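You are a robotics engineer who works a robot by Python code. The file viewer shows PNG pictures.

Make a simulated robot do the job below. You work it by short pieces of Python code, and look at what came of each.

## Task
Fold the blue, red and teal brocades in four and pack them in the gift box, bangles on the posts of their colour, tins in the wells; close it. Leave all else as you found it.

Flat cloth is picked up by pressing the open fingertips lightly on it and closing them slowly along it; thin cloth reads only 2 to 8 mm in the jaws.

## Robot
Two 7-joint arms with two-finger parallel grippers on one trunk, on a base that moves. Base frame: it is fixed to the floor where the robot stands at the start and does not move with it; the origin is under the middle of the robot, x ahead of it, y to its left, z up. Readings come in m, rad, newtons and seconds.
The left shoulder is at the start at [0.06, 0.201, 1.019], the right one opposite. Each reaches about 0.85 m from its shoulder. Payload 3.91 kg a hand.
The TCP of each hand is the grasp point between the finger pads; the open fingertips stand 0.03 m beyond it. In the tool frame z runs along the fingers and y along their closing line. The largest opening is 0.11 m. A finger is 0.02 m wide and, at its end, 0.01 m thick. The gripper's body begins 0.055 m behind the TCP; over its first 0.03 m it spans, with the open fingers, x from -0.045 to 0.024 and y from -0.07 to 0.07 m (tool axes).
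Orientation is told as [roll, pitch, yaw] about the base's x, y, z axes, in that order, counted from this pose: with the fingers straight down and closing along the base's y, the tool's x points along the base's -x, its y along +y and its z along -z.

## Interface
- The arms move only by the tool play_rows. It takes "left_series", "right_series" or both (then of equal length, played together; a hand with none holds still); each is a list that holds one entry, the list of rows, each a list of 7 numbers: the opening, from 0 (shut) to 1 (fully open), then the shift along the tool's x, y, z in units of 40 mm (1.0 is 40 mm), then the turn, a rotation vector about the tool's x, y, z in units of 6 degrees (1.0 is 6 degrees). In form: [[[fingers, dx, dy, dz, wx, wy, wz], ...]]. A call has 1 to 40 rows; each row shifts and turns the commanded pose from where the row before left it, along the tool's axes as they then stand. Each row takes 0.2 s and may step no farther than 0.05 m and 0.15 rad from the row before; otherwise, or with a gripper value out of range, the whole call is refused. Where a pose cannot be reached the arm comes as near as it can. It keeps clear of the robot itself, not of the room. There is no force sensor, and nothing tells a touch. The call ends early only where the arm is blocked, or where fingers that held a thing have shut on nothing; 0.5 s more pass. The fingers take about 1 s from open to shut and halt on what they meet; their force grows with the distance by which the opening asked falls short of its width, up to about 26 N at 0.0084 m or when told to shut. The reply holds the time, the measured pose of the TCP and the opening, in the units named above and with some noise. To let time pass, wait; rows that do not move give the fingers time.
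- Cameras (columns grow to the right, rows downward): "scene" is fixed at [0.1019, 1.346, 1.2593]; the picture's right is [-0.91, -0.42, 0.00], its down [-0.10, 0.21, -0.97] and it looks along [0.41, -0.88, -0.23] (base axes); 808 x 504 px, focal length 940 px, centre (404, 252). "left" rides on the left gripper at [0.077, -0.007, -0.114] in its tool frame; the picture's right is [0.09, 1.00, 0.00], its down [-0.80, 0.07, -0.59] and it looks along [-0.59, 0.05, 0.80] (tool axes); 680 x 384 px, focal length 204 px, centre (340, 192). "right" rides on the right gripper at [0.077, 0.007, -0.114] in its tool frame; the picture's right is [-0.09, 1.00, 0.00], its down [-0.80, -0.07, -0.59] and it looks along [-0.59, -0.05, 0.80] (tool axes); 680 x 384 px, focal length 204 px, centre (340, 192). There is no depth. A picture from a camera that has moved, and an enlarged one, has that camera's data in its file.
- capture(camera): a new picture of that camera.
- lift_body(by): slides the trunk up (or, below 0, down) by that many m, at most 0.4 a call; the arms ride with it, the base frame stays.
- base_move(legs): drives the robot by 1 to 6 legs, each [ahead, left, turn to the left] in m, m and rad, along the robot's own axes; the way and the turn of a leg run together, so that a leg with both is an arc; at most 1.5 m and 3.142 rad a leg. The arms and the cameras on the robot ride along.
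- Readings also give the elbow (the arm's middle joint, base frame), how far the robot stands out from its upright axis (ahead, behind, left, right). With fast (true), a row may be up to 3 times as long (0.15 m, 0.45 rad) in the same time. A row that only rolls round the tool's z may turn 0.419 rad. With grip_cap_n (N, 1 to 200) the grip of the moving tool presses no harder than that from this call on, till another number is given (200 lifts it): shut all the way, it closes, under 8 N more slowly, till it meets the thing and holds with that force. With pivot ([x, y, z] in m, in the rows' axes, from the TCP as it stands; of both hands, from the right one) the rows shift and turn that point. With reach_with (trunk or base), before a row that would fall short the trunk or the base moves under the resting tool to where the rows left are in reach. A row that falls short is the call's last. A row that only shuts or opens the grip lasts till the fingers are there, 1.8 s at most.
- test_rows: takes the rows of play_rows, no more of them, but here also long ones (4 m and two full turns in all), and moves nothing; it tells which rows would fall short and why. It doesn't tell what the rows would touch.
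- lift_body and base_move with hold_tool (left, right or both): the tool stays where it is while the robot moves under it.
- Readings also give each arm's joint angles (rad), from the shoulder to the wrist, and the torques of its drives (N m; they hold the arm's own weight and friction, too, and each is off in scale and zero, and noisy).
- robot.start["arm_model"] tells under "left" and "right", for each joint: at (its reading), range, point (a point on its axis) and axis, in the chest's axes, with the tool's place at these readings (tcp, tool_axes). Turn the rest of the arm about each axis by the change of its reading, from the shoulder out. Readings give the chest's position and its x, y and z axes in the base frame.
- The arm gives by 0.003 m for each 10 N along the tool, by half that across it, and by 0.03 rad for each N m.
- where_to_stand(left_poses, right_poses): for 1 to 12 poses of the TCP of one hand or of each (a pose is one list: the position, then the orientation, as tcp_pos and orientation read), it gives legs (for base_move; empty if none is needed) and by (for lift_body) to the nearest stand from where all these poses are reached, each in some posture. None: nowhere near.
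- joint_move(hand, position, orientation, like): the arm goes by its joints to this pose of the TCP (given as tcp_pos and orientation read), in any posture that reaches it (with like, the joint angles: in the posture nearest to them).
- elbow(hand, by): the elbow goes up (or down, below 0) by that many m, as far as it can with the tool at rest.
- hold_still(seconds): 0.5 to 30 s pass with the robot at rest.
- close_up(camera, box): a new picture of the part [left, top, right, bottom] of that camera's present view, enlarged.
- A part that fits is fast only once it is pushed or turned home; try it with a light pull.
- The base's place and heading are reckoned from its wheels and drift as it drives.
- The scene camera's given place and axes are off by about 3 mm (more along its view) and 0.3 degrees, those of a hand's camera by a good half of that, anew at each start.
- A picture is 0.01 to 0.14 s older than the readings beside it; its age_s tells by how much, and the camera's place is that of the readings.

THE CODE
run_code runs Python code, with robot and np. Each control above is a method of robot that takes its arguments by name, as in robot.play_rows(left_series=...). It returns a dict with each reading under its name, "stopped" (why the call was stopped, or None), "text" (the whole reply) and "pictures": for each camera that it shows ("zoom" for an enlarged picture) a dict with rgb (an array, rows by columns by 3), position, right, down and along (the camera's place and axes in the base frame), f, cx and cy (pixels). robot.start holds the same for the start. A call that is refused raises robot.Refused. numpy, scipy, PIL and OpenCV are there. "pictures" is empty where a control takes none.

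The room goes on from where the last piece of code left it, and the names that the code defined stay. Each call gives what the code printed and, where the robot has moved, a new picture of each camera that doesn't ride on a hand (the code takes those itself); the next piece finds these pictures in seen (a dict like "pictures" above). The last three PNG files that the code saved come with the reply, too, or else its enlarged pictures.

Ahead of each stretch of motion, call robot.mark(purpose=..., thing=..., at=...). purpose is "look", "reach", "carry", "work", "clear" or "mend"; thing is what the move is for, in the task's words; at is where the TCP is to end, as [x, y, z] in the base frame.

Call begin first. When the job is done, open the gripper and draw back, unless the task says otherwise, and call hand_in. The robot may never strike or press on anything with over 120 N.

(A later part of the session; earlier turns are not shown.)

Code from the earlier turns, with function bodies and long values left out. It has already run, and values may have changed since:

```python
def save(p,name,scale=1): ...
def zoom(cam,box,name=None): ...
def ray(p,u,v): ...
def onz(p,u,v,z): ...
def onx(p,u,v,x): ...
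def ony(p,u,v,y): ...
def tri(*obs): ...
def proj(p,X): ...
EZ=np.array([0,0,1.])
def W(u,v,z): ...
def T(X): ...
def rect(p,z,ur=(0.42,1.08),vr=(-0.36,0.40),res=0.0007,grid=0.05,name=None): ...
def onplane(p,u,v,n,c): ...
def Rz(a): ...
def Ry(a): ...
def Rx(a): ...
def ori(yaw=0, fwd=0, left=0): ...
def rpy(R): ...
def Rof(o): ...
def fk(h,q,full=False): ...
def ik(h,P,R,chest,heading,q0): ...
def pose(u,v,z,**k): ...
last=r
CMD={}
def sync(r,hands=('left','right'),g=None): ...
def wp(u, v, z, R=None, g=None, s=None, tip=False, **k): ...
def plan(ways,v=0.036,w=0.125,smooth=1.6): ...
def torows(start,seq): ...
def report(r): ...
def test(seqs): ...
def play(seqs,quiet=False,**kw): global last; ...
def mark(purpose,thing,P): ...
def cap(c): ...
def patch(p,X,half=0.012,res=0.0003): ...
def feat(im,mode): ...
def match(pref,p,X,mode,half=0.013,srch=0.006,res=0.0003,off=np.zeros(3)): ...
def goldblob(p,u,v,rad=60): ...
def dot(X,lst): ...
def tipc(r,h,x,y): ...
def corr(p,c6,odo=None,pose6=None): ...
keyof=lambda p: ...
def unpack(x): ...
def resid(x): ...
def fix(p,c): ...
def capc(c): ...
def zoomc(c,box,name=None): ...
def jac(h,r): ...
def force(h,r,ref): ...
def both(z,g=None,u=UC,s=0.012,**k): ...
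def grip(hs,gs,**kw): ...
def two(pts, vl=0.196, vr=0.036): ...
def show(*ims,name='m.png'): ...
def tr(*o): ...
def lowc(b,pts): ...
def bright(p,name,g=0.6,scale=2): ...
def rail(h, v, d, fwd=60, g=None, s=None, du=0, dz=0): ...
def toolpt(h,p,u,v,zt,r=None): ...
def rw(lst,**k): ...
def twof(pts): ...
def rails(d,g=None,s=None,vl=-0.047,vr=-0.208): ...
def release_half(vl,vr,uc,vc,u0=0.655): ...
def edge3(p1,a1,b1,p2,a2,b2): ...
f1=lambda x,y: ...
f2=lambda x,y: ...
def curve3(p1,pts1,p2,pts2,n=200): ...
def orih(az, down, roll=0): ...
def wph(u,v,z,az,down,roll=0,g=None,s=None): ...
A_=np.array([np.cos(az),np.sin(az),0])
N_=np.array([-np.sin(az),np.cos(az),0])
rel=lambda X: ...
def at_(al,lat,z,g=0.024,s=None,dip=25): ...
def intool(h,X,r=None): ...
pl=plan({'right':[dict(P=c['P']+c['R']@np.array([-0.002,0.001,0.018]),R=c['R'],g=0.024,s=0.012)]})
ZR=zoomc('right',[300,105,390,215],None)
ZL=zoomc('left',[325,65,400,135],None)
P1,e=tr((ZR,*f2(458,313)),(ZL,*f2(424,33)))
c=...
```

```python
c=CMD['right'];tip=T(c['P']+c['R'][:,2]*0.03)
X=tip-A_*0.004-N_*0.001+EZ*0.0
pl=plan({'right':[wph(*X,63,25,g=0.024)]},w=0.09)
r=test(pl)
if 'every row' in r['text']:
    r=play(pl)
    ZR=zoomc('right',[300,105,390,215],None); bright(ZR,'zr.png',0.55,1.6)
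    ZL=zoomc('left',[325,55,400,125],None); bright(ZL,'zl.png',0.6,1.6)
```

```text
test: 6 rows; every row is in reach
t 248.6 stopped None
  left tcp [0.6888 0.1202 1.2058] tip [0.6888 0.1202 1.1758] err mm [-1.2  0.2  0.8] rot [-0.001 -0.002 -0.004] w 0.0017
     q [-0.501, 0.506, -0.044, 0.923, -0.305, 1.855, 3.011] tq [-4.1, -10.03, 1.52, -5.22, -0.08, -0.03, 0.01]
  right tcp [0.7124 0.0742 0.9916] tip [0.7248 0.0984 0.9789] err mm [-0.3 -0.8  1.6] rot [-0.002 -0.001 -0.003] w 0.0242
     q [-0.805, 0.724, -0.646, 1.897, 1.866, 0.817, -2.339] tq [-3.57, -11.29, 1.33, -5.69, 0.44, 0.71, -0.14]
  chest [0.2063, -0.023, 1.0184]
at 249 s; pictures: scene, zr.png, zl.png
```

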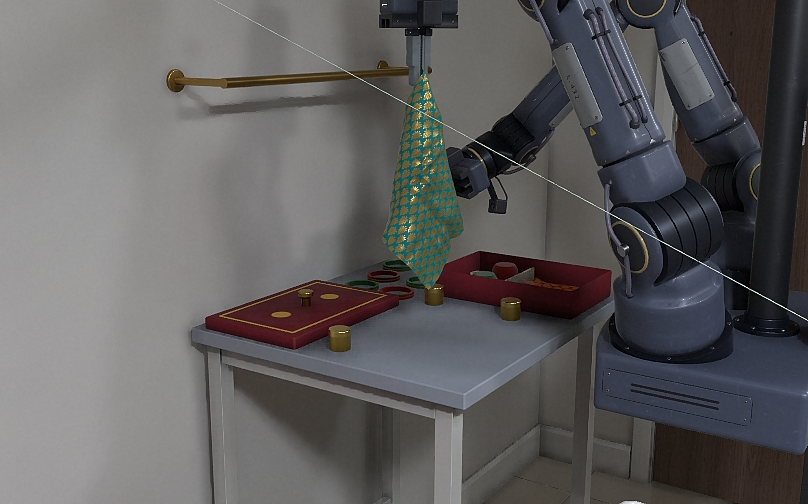

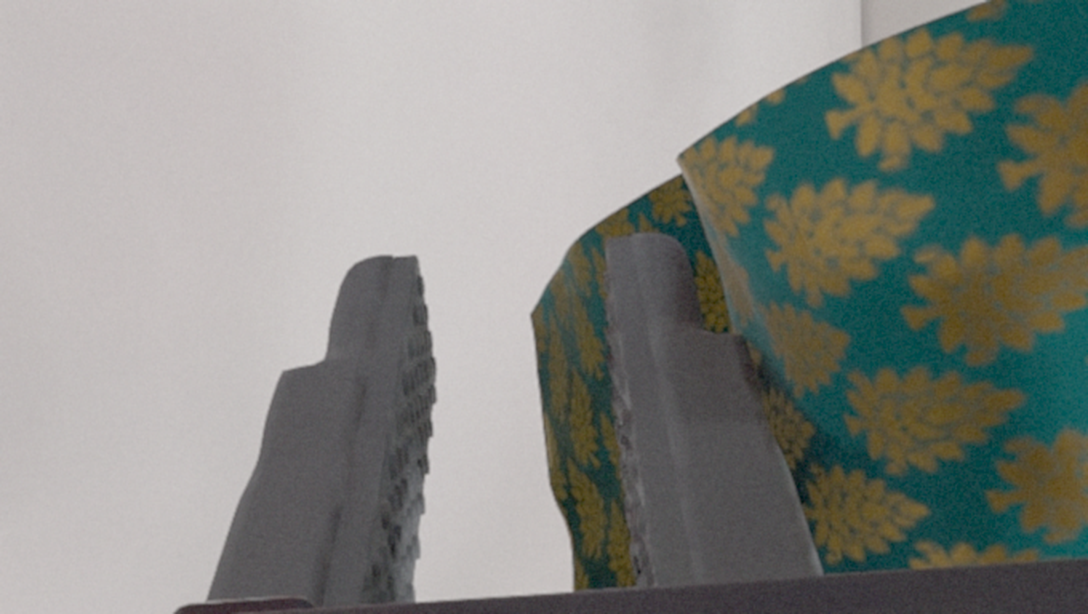

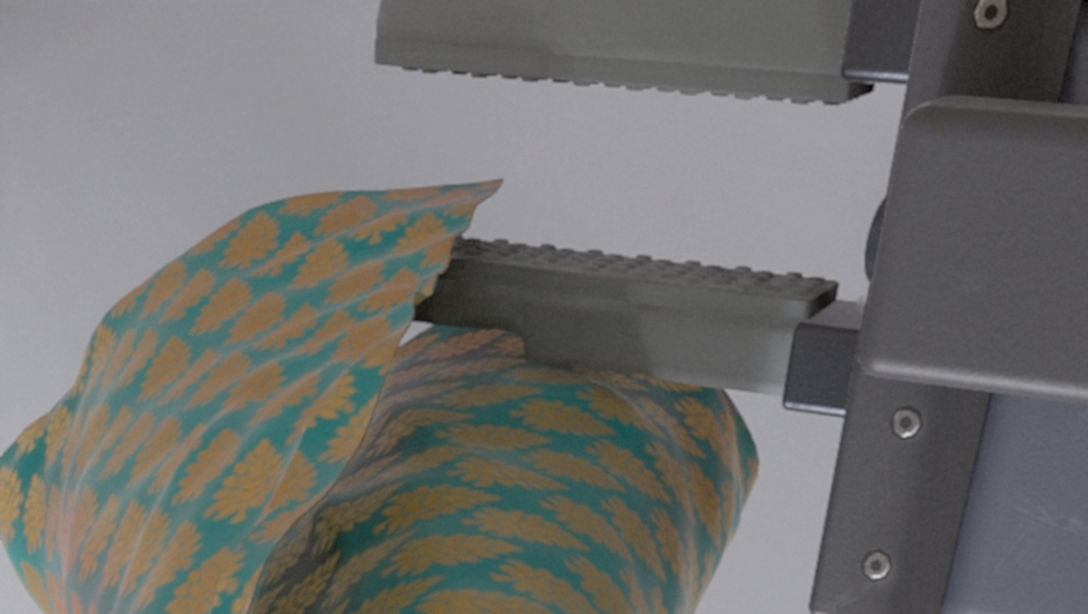

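```python
r=grip(['right'],[0.014,0.0])
ZR=zoomc('right',[300,105,390,215],None); bright(ZR,'zr.png',0.55,1.6)
ZL=zoomc('left',[325,55,400,125],None); bright(ZL,'zl.png',0.6,1.6)
Lp=[(0.675,0.145,1.165,90),(0.645,0.178,1.145,30),(0.60,0.207,1.12,-30),(0.55,0.226,1.095,-90)]
Rp=[((0.0,-0.095,-0.15),72,38),((0.0,-0.145,-0.10),81,56),((0,-0.18,-0.045),87,74),((0,-0.198,0),90,90)]
w={'left':[wp(u,v,z,tip=True,yaw=y) for u,v,z,y in Lp],'right':[wph(l[0]+d[0],l[1]+d[1],l[2]+d[2],az,dp) for l,(d,az,dp) in zip(Lp,Rp)]}
pl=plan(w,w=0.14,smooth=2.5);r=test(pl)
```

```text
t 250.2 stopped None
  left tcp [0.6887 0.1203 1.2059] tip [0.6887 0.1203 1.1759] err mm [-1.3  0.3  0.9] rot [-0.001 -0.002 -0.004] w 0.0017
     q [-0.501, 0.508, -0.044, 0.923, -0.305, 1.857, 3.011] tq [-4.13, -10.0, 1.69, -5.08, -0.02, -0.06, -0.02]
  right tcp [0.7122 0.0745 0.9923] tip [0.7247 0.0987 0.9796] err mm [-0.4 -0.5  2.3] rot [-0.001 -0.    -0.004] w 0.0016
     q [-0.806, 0.724, -0.646, 1.897, 1.862, 0.815, -2.332] tq [-3.68, -11.75, 1.01, -5.24, 0.51, 0.58, -0.2]
  chest [0.2062, -0.023, 1.0184]
test: 33 rows; every row is in reach
at 251 s; pictures: scene, zr.png, zl.png
```

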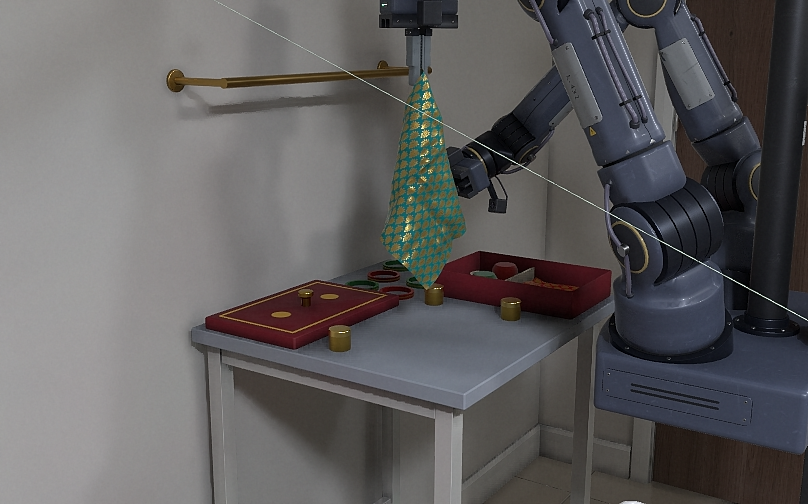

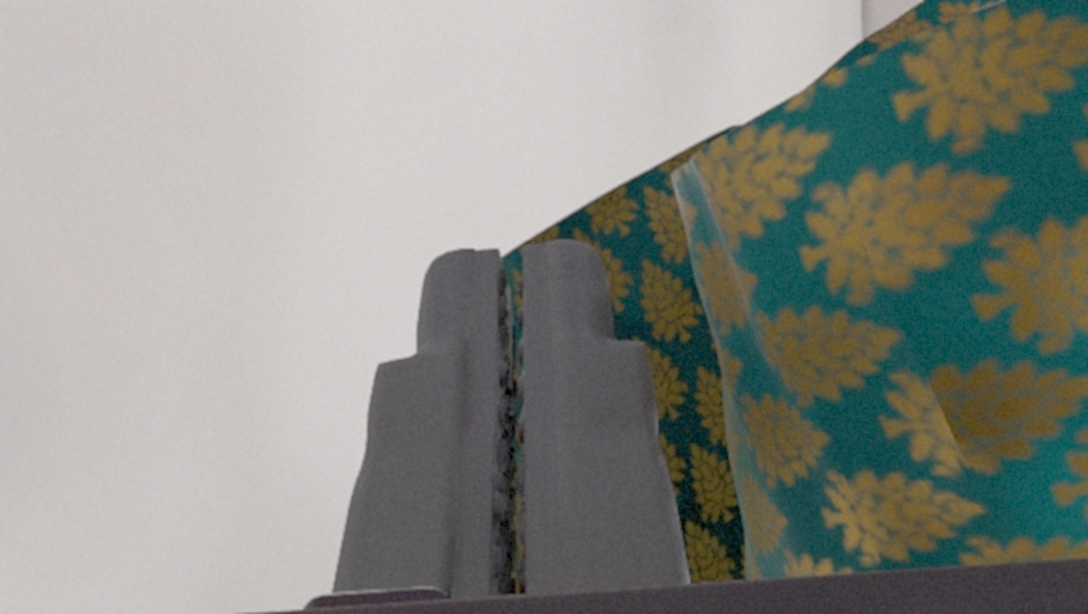

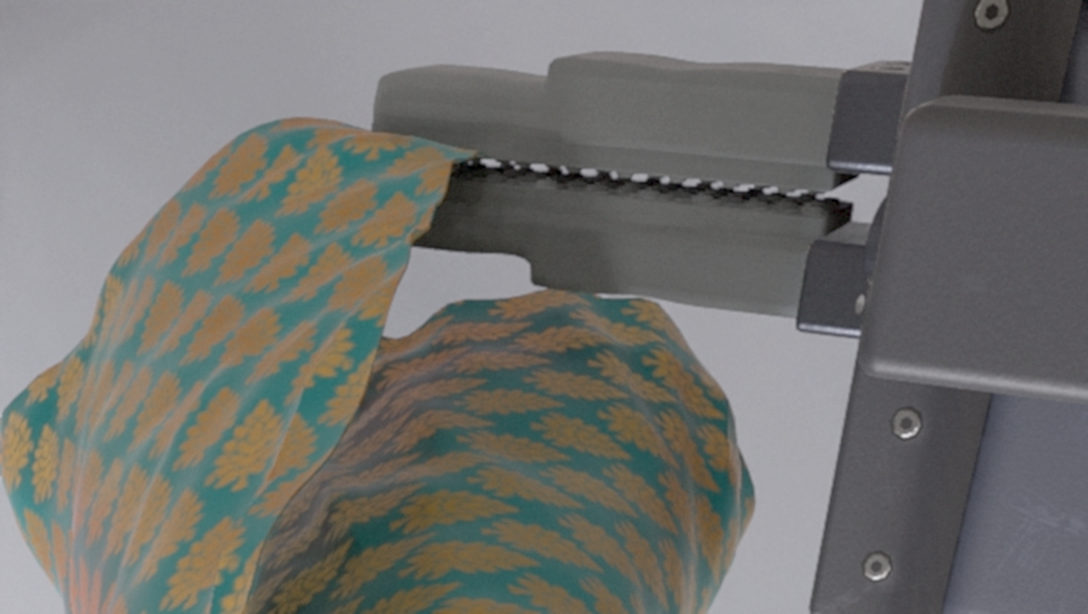

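```python
mark('mend','teal brocade: spread it between both hands',pl['left'][-1]['P'])
r=play(pl)
Z=zoomc('scene',[420,100,620,320],None); bright(Z,'z.png',0.75,1.3)
Lm=capc('left');Rm=capc('right')
show(bright(Lm,None,0.7)['rgb'],bright(Rm,None,0.7)['rgb'])
```

```text
t 258.2 stopped None
  left tcp [0.5486 0.2262 1.1253] tip [0.5487 0.226  1.0953] err mm [-1.4  0.2  0.3] rot [-0.006 -0.004  0.   ] w 0.0017
     q [-0.01, -0.047, 0.286, 1.74, -0.318, 1.546, -1.25] tq [-1.84, -4.0, 2.24, -5.48, -0.06, 0.06, -0.02]
  right tcp [0.5491 0.0286 1.1275] tip [0.5492 0.0287 1.0975] err mm [-0.9  0.6  2.5] rot [ 0.004 -0.003 -0.005] w 0.0016
     q [-1.562, 0.604, -1.114, 1.497, 0.229, 1.524, -1.114] tq [-1.39, -7.17, -0.47, -6.93, -0.09, -0.07, -0.27]
  chest [0.2053, -0.0223, 1.019]
at 259 s; pictures: scene, z.png, m.png
```

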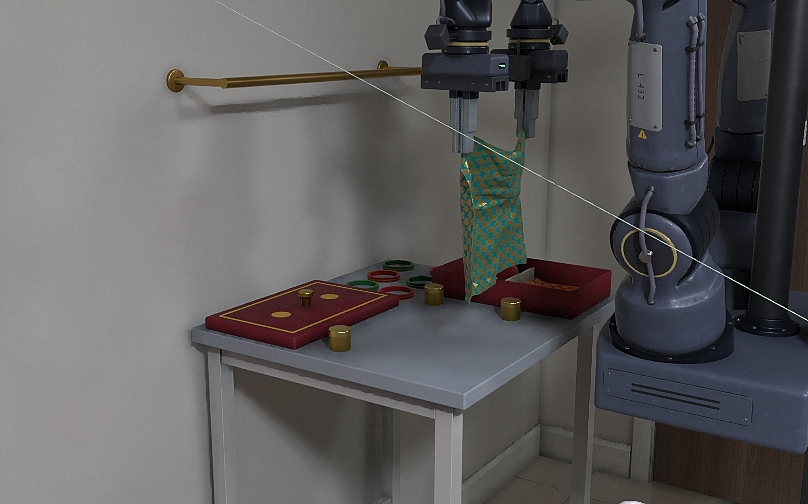

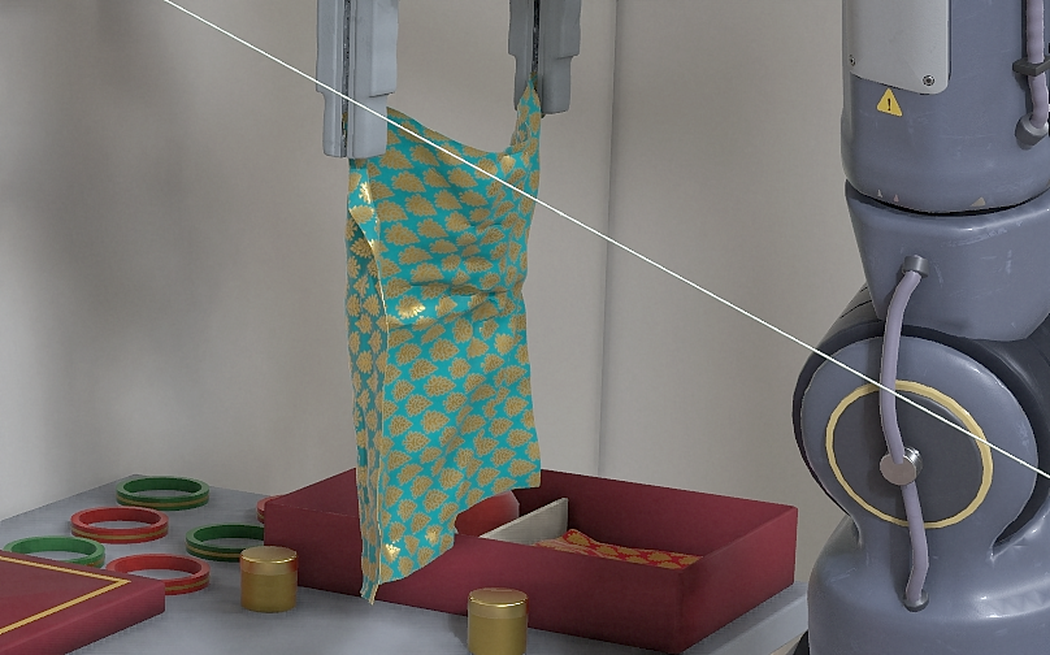

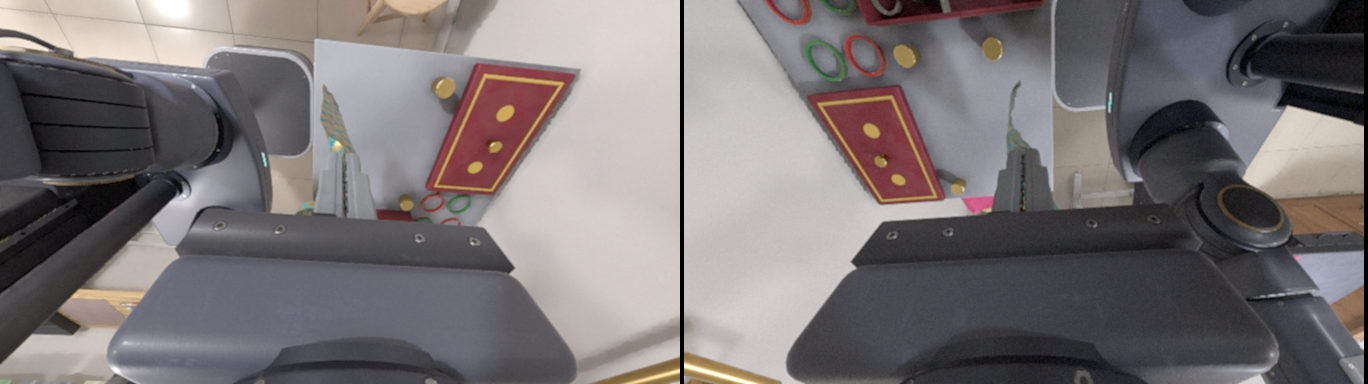

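```python
print('BL',tr((Z,*f1(371,604)),(Lm,324,85)),'BR',tr((Z,*f1(541,486)),(Rm,334,82)))
for a in ((Lm,444,87),(Rm,274,187),(Rm,308,47),(Rm,222,54),(Lm,406,202)): print(T(onz(*a,0.812)).round(4))
pl=plan(two([(0.50,1.075,-5,0,0.025),(0.466,1.025,-10,0,0.025),(0.463,0.965,-14,0,0.025),(0.49,0.915,-18,0,0.022),(0.56,0.875,-22,0,0.022),(0.64,0.862,-25,0,0.02),(0.70,0.866,-22,0,0.018),(0.738,0.87,-15,0,0.016)],vl=0.223,vr=0.005))
r=test(pl)
```

```text
BL (array([0.5223, 0.2472, 0.8889]), [0.0003, 0.0003]) BR (array([0.5556, 0.0049, 0.891 ]), [0.0011, 0.0011])
[0.7436 0.2499 0.812 ]
[0.7401 0.241  0.812 ]
[ 0.598  -0.0402  0.812 ]
[ 0.7488 -0.0446  0.812 ]
[ 0.7504 -0.0318  0.812 ]
test: 25 rows; every row is in reach
at 259 s; pictures: scene
```

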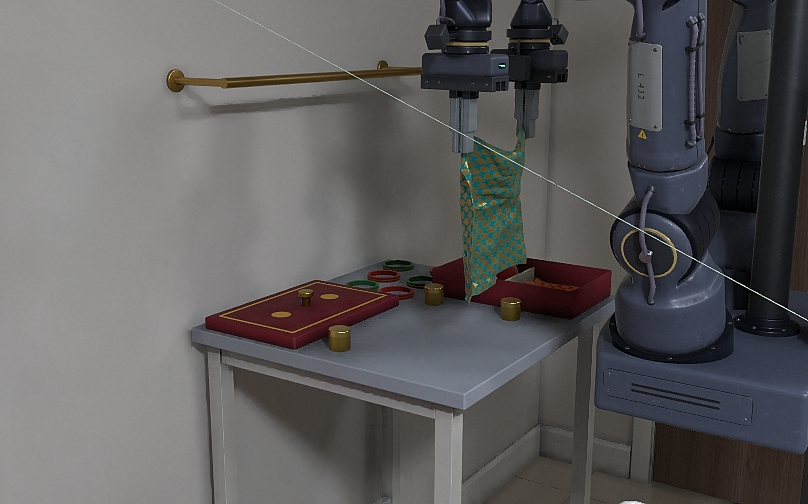

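```python
Z=zoomc('scene',[445,110,545,200],None); bright(Z,'z.png',0.75,1.3)
ZL=zoomc('left',[270,160,380,230],None); bright(ZL,'zl.png',0.65,1.6)
Z2=zoomc('scene',[445,220,545,310],None); bright(Z2,'z2.png',0.75,1.3)
```

```text
at 259 s; pictures: z.png, zl.png, z2.png
```

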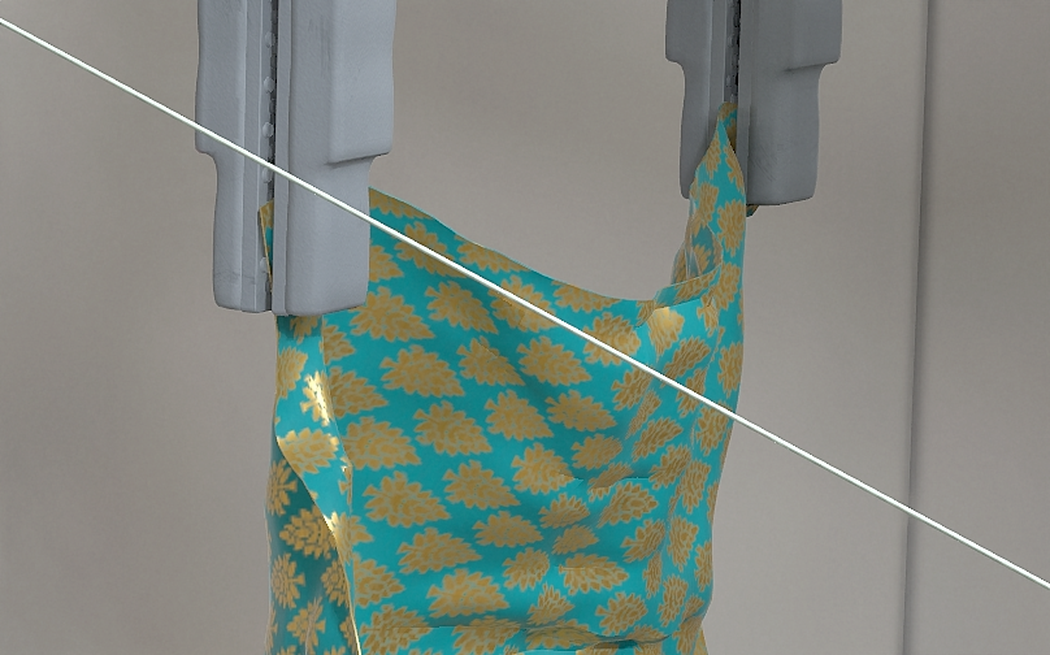

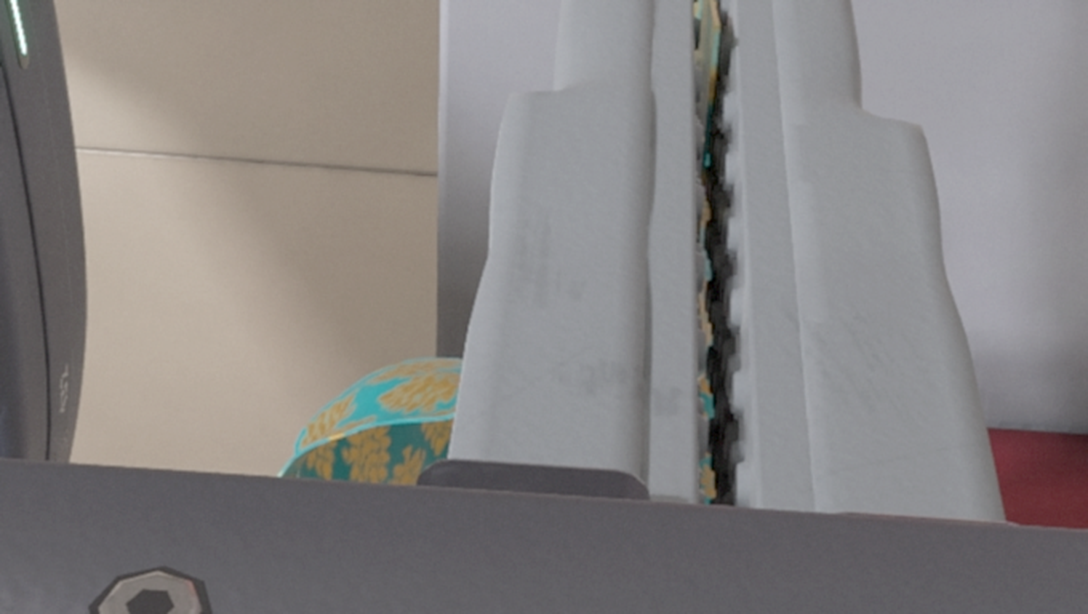

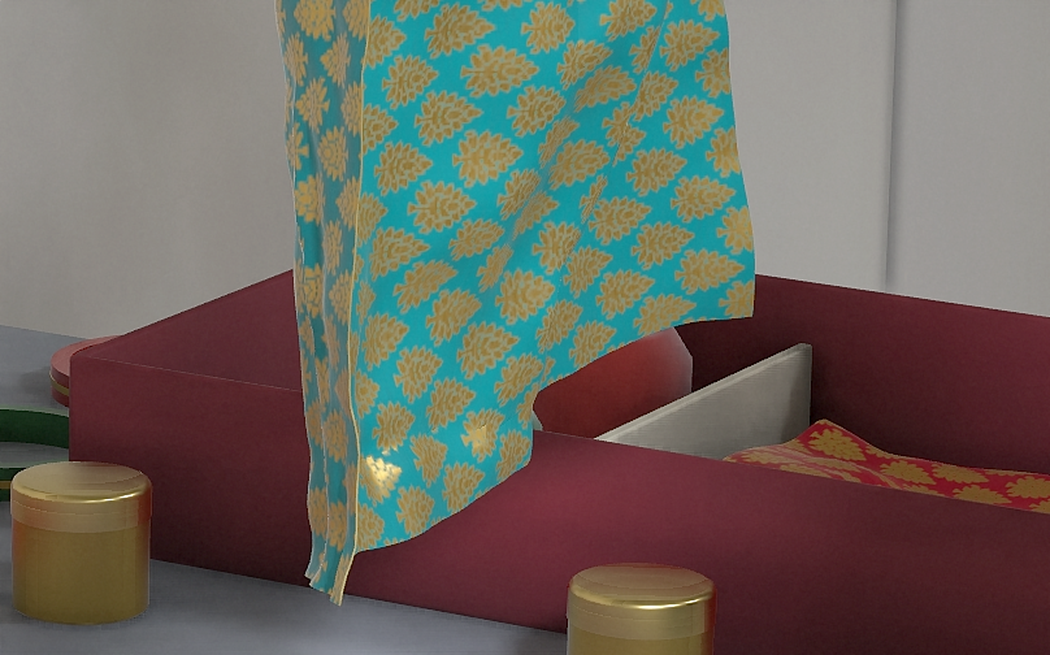

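```python
VL,VR=0.246,0.001
w=two([(0.51,1.07,-5,0,0.022),(0.466,1.0,-10,0,0.025),(0.463,0.945,-14,0,0.025),(0.49,0.90,-18,0,0.022),(0.56,0.865,-22,0,0.022),(0.63,0.853,-25,0,0.02),(0.69,0.856,-22,0,0.018),(0.727,0.86,-15,0,0.014)],vl=VL,vr=VR)
pl=plan(w)
r=test(pl)
if 'every row' in r['text']:
    mark('work','teal brocade: lay its lower half on the table',pl['left'][-1]['P'])
    r=play(pl)
    Z=zoomc('scene',[350,240,570,380],None); bright(Z,'z.png',0.75,1.3)
    Lm=capc('left');Rm=capc('right')
    show(bright(Lm,None,0.7)['rgb'],bright(Rm,None,0.7)['rgb'])
```

```text
test: 25 rows; every row is in reach
t 263.9 stopped None
  left tcp [0.7344 0.2454 0.8895] tip [0.7267 0.2452 0.8605] err mm [-0.4 -0.6  0.5] rot [-0.007 -0.003  0.   ] w 0.0017
     q [0.108, 0.82, 0.15, 1.267, -0.45, 1.361, -1.353] tq [-5.9, -14.76, 2.86, -3.81, 0.05, 0.18, 0.01]
  right tcp [0.734  0.0012 0.892 ] tip [0.7264 0.0011 0.863 ] err mm [-0.8  0.2  3. ] rot [-0.003 -0.004  0.001] w 0.0016
     q [-0.75, 1.201, -0.817, 1.077, 0.482, 1.44, -1.456] tq [-4.93, -17.83, -1.39, -5.78, -0.16, 0.26, -0.18]
  chest [0.2069, -0.0225, 1.0197]
at 264 s; pictures: scene, z.png, m.png
```

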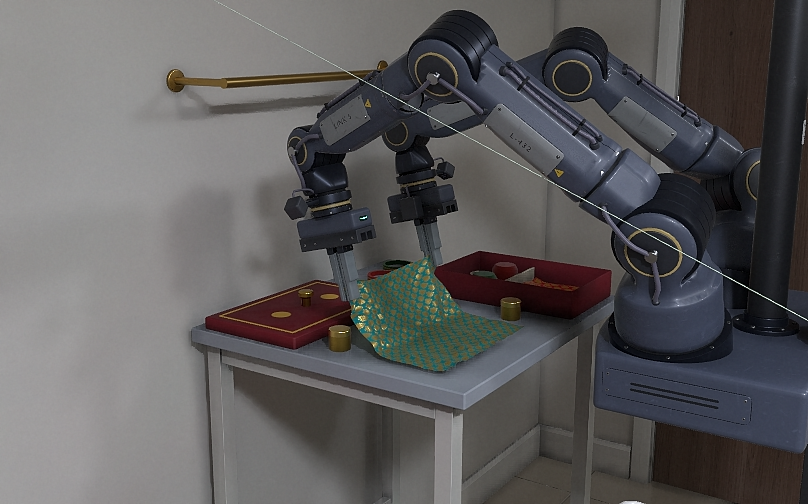

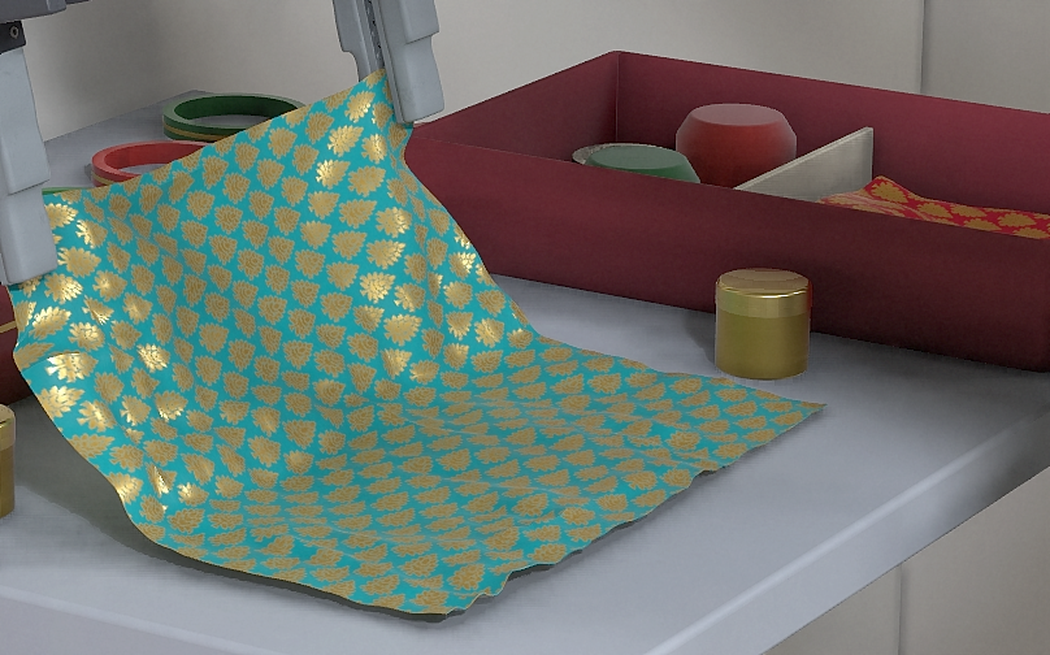

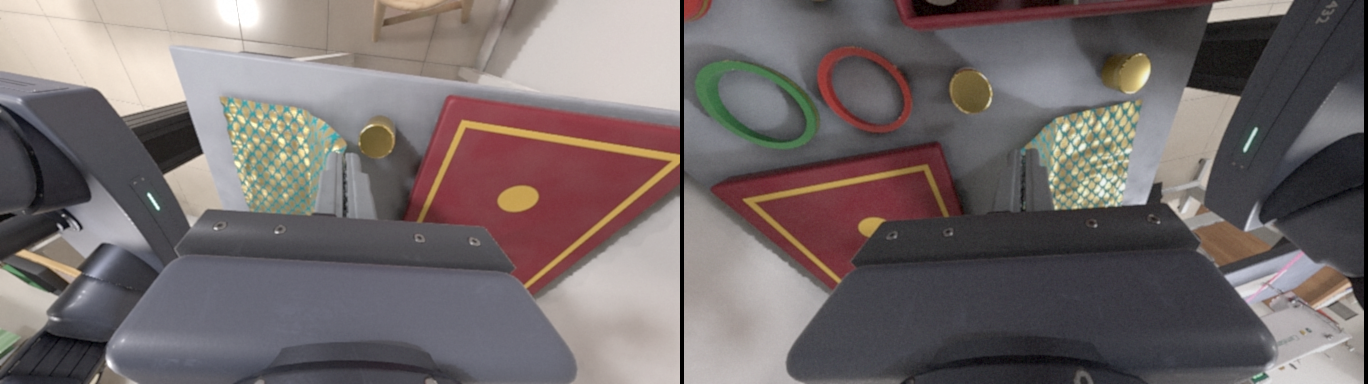

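```python
ZL=zoomc('left',[200,70,300,140],None);ZR=zoomc('right',[390,75,490,145],None)
show(bright(ZL,None,0.7)['rgb'],bright(ZR,None,0.7)['rgb'])
print('L',T(onz(Lm,220,97,0.782)),T(onz(Z,*f1(447,614),0.782)),tr((Lm,220,97),(Z,*f1(447,614))))
print('R',T(onz(Rm,458,101,0.782)),T(onz(Z,*f1(825,405),0.782)),tr((Rm,458,101),(Z,*f1(825,405))))
a=rect(Lm,0.781,ur=(0.48,0.80),vr=(-0.06,0.31),res=0.0006);b=rect(Rm,0.781,ur=(0.48,0.80),vr=(-0.06,0.31),res=0.0006)
show(a,b,name='m2.png')
```

```text
L [0.5554 0.2576 0.782 ] [0.5586 0.2526 0.782 ] (array([0.5561, 0.2576, 0.7836]), [0.0007, 0.0007])
R [ 0.557  -0.0016  0.782 ] [ 0.5553 -0.0001  0.782 ] (array([ 0.5562, -0.0014,  0.7814]), [0.0002, 0.0002])
at 264 s; pictures: m.png, m2.png
```

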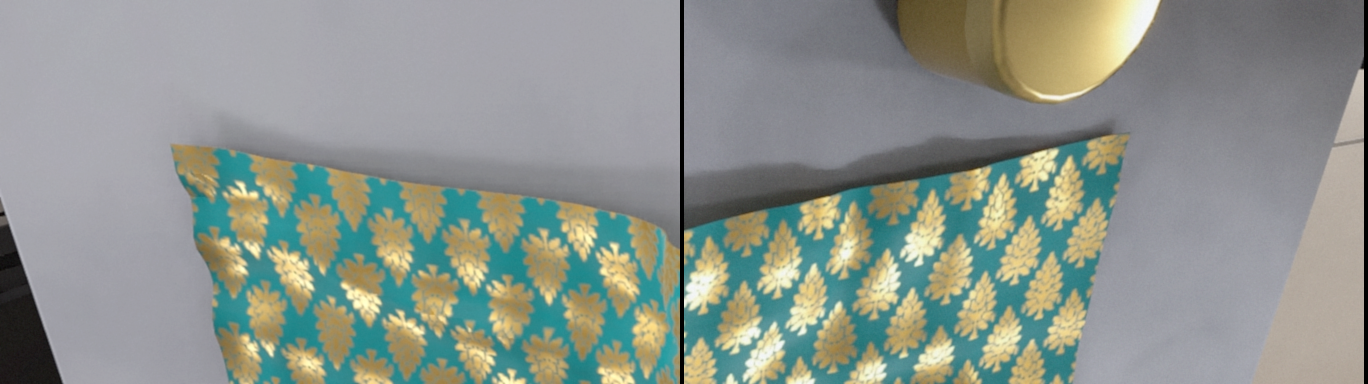

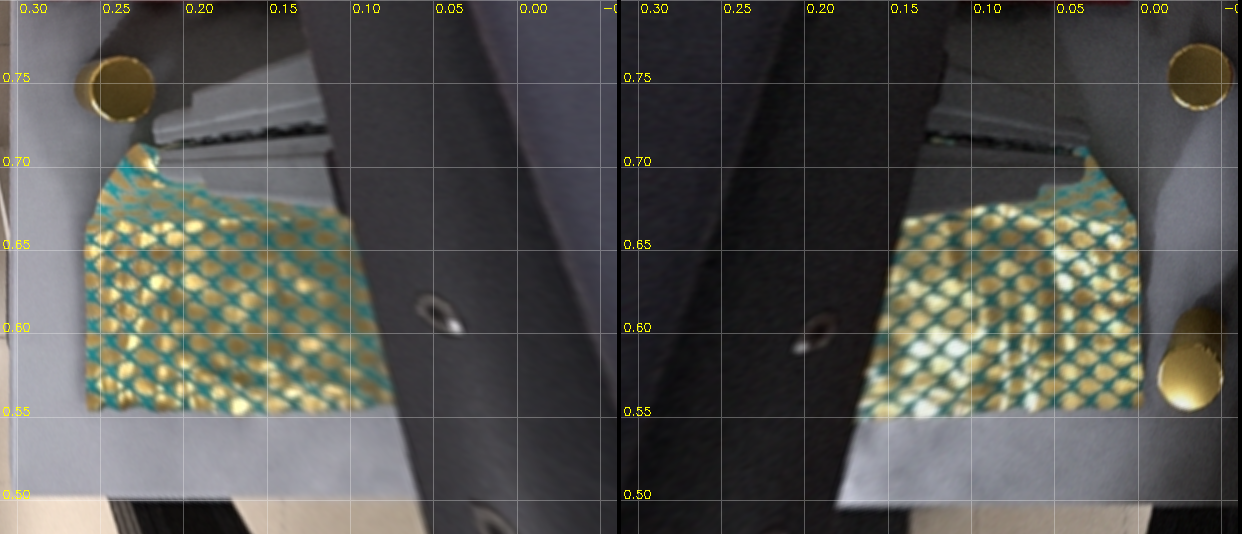

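```python
VL,VR=0.2465,0.002
w=two([(0.692,0.868,2,0,0.018),(0.648,0.857,19,0,0.018),(0.608,0.828,29,0,0.016),(0.588,0.803,32,0,0.012),(0.578,0.7955,32,0,0.01)],vl=VL,vr=VR)
for k in w['right']: k['P']=k['P']-EZ*0.0015
pl=plan(w,w=0.11)
r=test(pl)
if 'every row' in r['text']:
    mark('work','teal brocade: fold it in half',pl['left'][-1]['P'])
    r=play(pl)
    Z=zoomc('scene',[370,270,550,390],None); bright(Z,'z.png',0.75,1.3)
    Lm=capc('left');Rm=capc('right')
    ZL=zoomc('left',[290,100,450,220],None);ZR=zoomc('right',[230,100,390,220],None)
    show(bright(ZL,None,0.7)['rgb'],bright(ZR,None,0.7)['rgb'])
    a=rect(Lm,0.781,ur=(0.48,0.80),vr=(-0.06,0.31),res=0.0006);b=rect(Rm,0.781,ur=(0.48,0.80),vr=(-0.06,0.31),res=0.0006)
    show(a,b,name='m2.png')
```

```text
test: 15 rows; every row is in reach
t 267.9 stopped None
  left tcp [0.562  0.2451 0.8206] tip [0.5779 0.245  0.7952] err mm [-0.2 -1.4 -0.3] rot [-0.004 -0.001  0.   ] w 0.0017
     q [0.393, 0.487, 0.187, 2.55, -2.707, 0.576, 0.764] tq [-2.95, -7.92, 1.7, -0.44, -0.19, 0.4, -0.06]
  right tcp [0.5611 0.0024 0.8219] tip [0.577  0.0023 0.7965] err mm [-1.   0.4  2.5] rot [-0.002 -0.001 -0.003] w 0.0016
     q [-1.363, 1.023, -0.665, 2.285, 0.705, -0.147, -1.381] tq [-1.3, -10.96, -1.16, -2.55, -0.08, -0.54, -0.28]
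  chest [0.2056, -0.0221, 1.0188]
at 268 s; pictures: scene, z.png, m.png, m2.png
```

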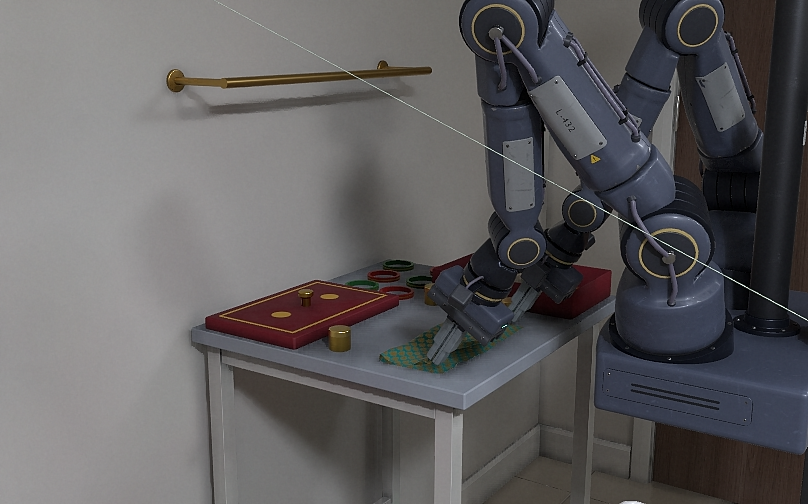

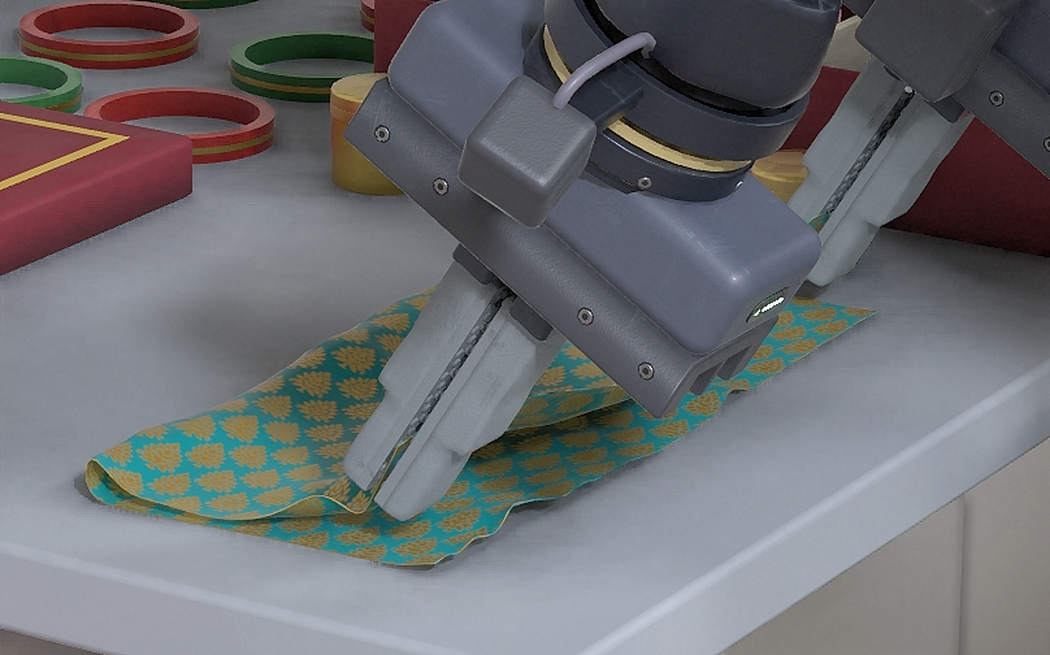

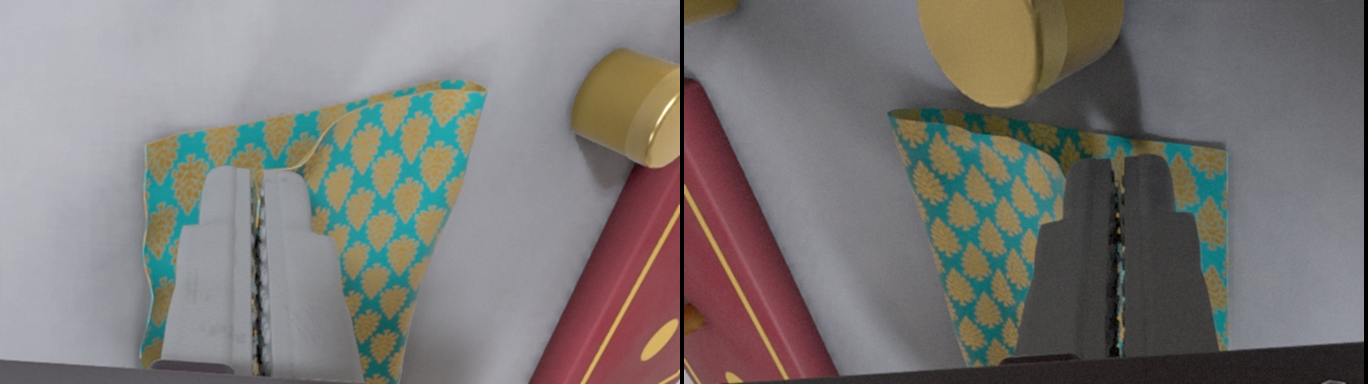

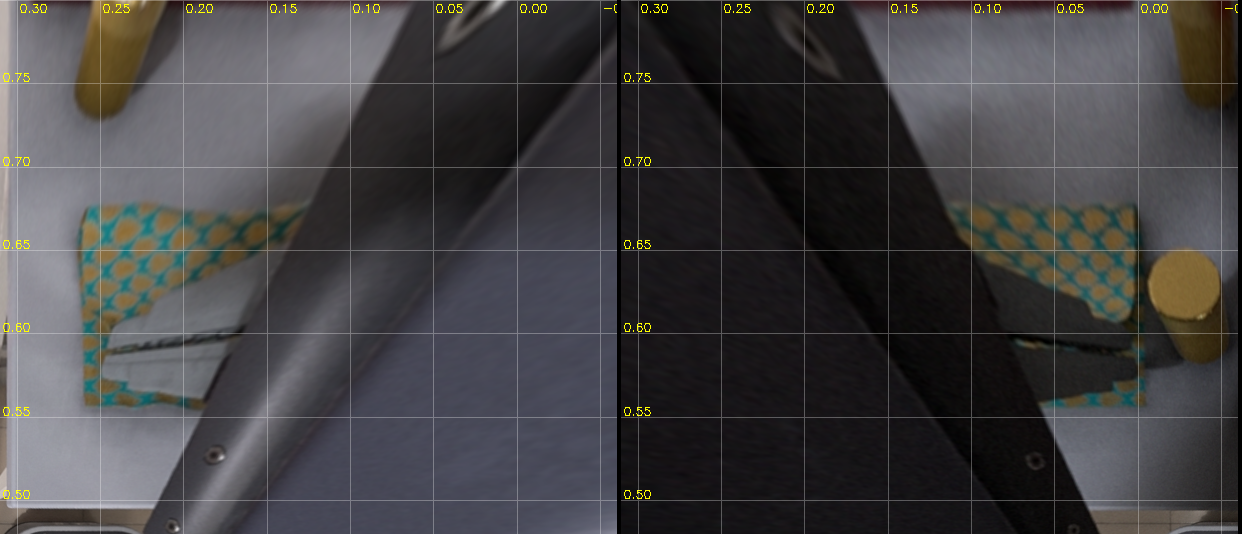

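```python
w=two([(0.576,0.7975,32,0.02,0.01),(0.555,0.813,28,0.022,0.012),(0.55,0.85,18,0.03,0.022)],vl=VL,vr=VR)
for h in w: w[h][0]['n']=2.5
w['left']+=[wp(0.61,0.275,0.90,tip=True,yaw=-85,fwd=8,g=0.04),wp(0.69,0.30,0.94,tip=True,yaw=-75,fwd=2,g=0.05),wp(0.735,0.31,0.95,tip=True,yaw=-70,fwd=0,g=0.055)]
w['right']+=[wp(0.57,0.04,0.865,tip=True,yaw=62,fwd=9,g=0.04),wp(0.605,0.11,0.85,tip=True,yaw=15,fwd=2,g=0.06),wp(0.615,0.128,0.825,tip=True,yaw=0,g=0.06)]
pl=plan(w,w=0.14)
r=test(pl)
```

```text
test: 20 rows; every row is in reach
at 268 s; pictures: scene
```

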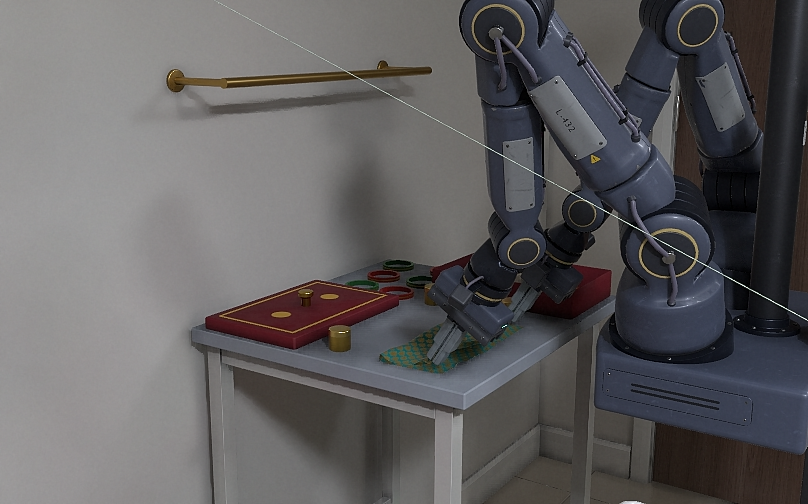

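```python
mark('clear','teal brocade: let go of the half fold',pl['right'][-1]['P'])
r=play(pl)
Z=zoomc('scene',[370,290,550,390],None); bright(Z,'z.png',0.75,1.3)
Lm=capc('left');Rm=capc('right')
a=rect(Lm,0.783,ur=(0.48,0.80),vr=(-0.06,0.31),res=0.0006);b=rect(Rm,0.783,ur=(0.48,0.80),vr=(-0.06,0.31),res=0.0006)
show(a,b,name='m2.png');bright(Rm,'r.png',0.7,2)
```

```text
t 273.2 stopped None
  left tcp [0.7347 0.3096 0.9796] tip [0.7348 0.3096 0.9496] err mm [-0.3 -0.4 -0.4] rot [-0.002 -0.002 -0.002] w 0.0554
     q [0.037, 0.534, -0.065, 1.363, -0.335, 1.227, -1.204] tq [-5.08, -12.55, 2.04, -4.79, -0.11, -0.08, -0.03]
  right tcp [0.6147 0.1281 0.8566] tip [0.6147 0.1279 0.8266] err mm [-0.3  0.1  1.6] rot [-0.004  0.003 -0.002] w 0.0602
     q [-1.375, 1.386, -1.114, 1.501, 0.948, 1.154, 0.131] tq [-2.51, -16.34, -3.66, -3.49, 0.0, -0.14, -0.23]
  chest [0.2063, -0.0218, 1.0187]
at 273 s; pictures: scene, z.png, m2.png, r.png
```

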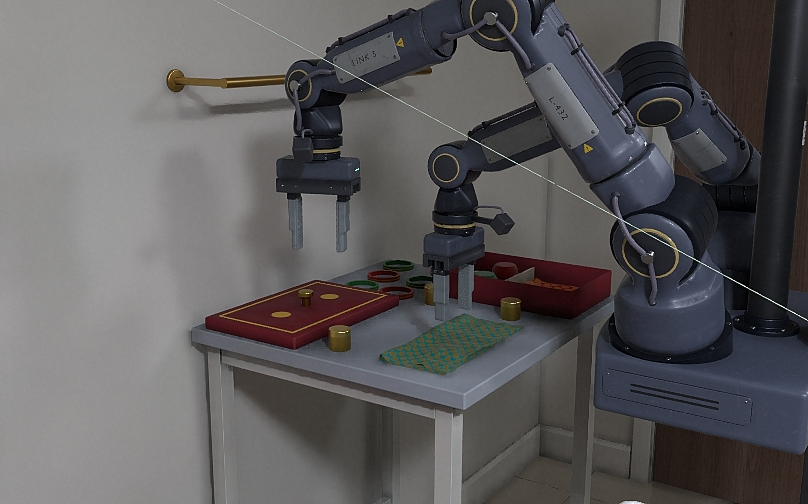

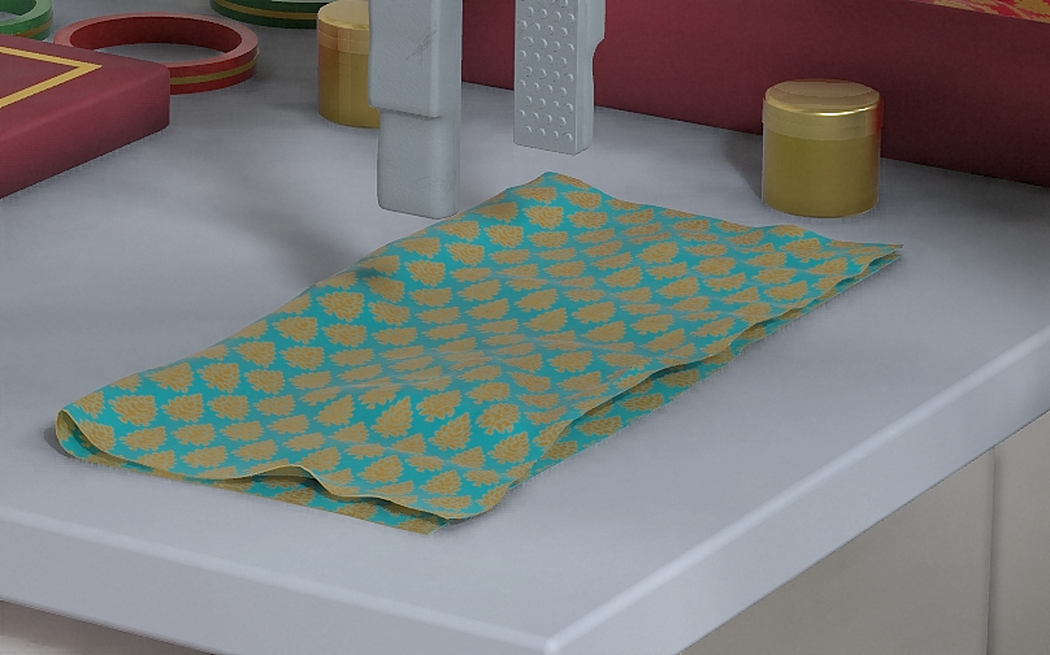

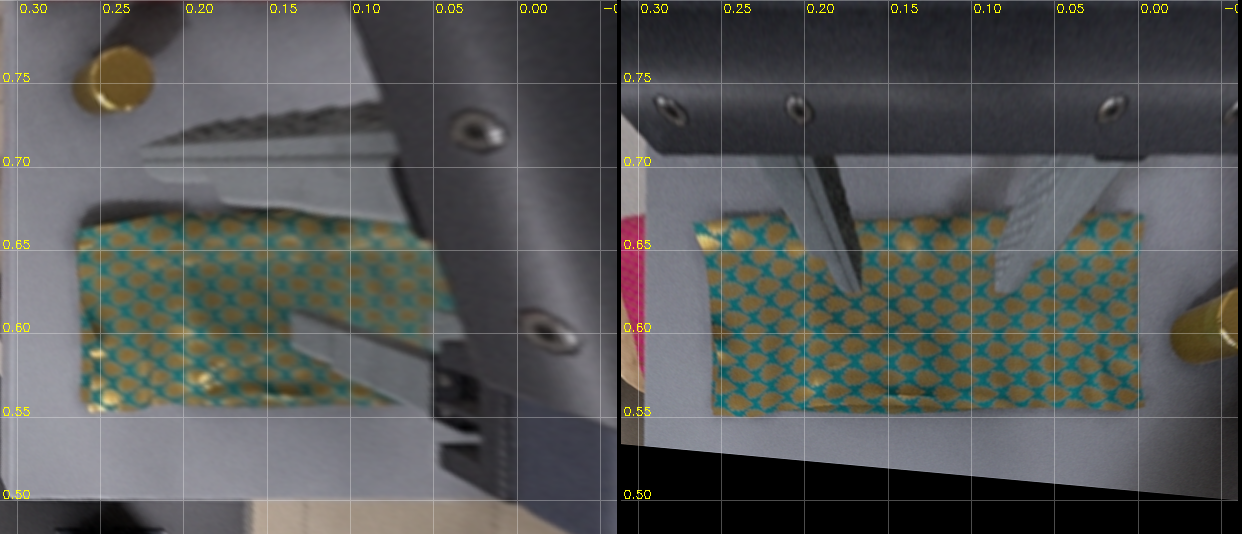

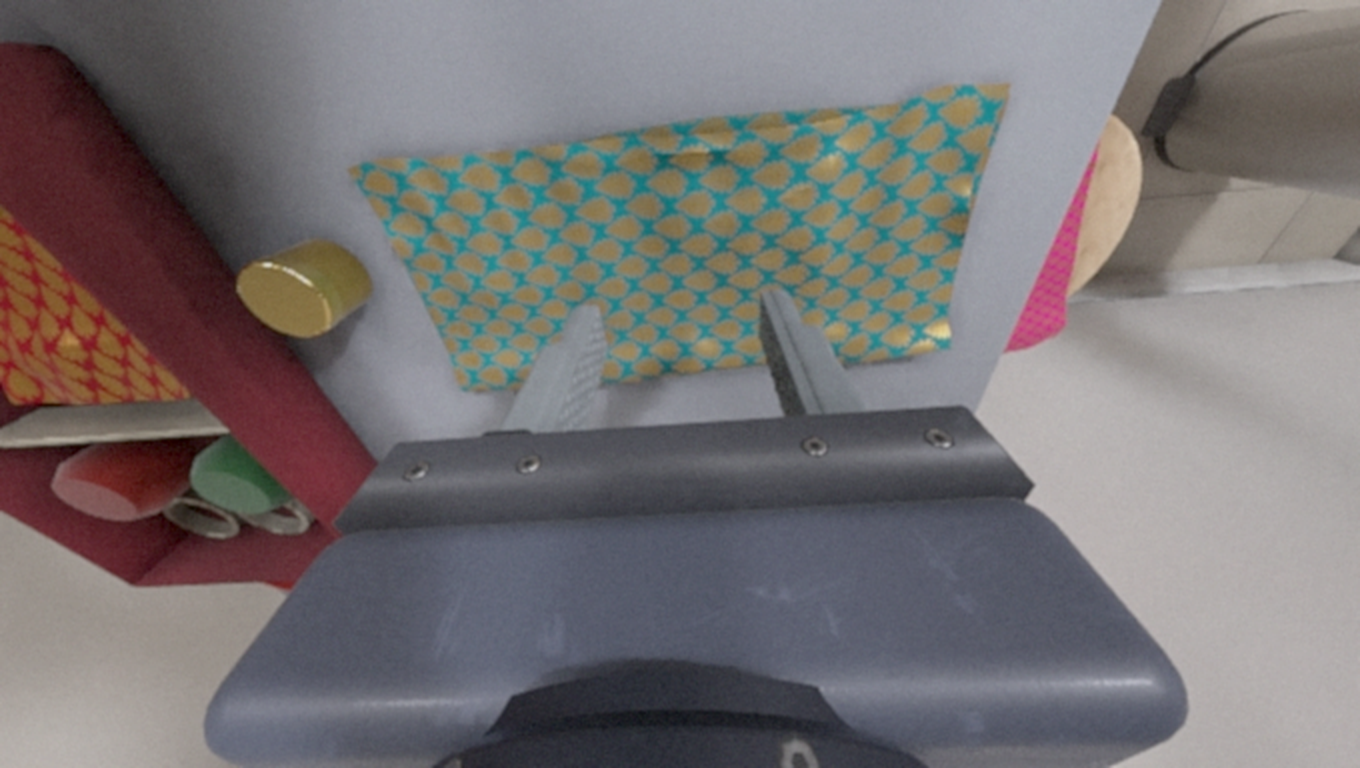

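```python
ref=last
pl=plan({'right':[wp(0.613,0.1275,0.79,tip=True,yaw=0,g=0.06,s=0.018),wp(0.613,0.1275,0.7772,tip=True,yaw=0,g=0.06,s=0.006)]})
mark('reach','teal brocade: pinch the middle for the second fold',pl['right'][-1]['P'])
r=play(pl);print(force('right',r,ref))
r=grip(['right'],[0.055,0.05,0.045,0.04,0.035,0.03]);print(force('right',r,ref))
Z=zoomc('scene',[370,290,550,390],None); bright(Z,'z.png',0.75,1.3)
ZR=zoomc('right',[250,40,430,200],None);bright(ZR,'zr.png',0.7,1.6)
```

```text
t 274.6 stopped None
  left tcp [0.7342 0.3095 0.9798] tip [0.7344 0.3095 0.9498] err mm [-0.8 -0.5 -0.2] rot [-0.003 -0.005 -0.002] w 0.0554
     q [0.037, 0.532, -0.065, 1.365, -0.335, 1.223, -1.203] tq [-4.57, -11.97, 2.05, -4.91, -0.01, -0.04, -0.02]
  right tcp [0.6132 0.128  0.8111] tip [0.6132 0.128  0.7811] err mm [0.2 0.5 3.9] rot [-0.002  0.     0.   ] w 0.0602
     q [-1.349, 1.459, -1.056, 1.517, 1.011, 1.066, 0.096] tq [-1.35, -14.41, -2.35, -3.36, 0.07, -0.24, -0.22]
  chest [0.2061, -0.0218, 1.0194]
[-1.7 -1.   6.2]
t 277.4 stopped None
  left tcp [0.7345 0.3097 0.9796] tip [0.7346 0.3096 0.9496] err mm [-0.5 -0.3 -0.4] rot [-0.003 -0.005 -0.002] w 0.0554
     q [0.037, 0.534, -0.065, 1.365, -0.335, 1.223, -1.204] tq [-4.64, -12.69, 2.18, -4.38, 0.0, -0.02, -0.01]
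  right tcp [0.6134 0.128  0.8111] tip [0.6135 0.128  0.7811] err mm [0.4 0.5 3.9] rot [-0.    -0.003  0.   ] w 0.0292
     q [-1.351, 1.457, -1.056, 1.518, 1.012, 1.061, 0.096] tq [-1.84, -14.7, -2.9, -2.39, -0.06, 0.01, -0.2]
  chest [0.2061, -0.0218, 1.0193]
[0.6 1.2 3.6]
at 277 s; pictures: scene, z.png, zr.png
```

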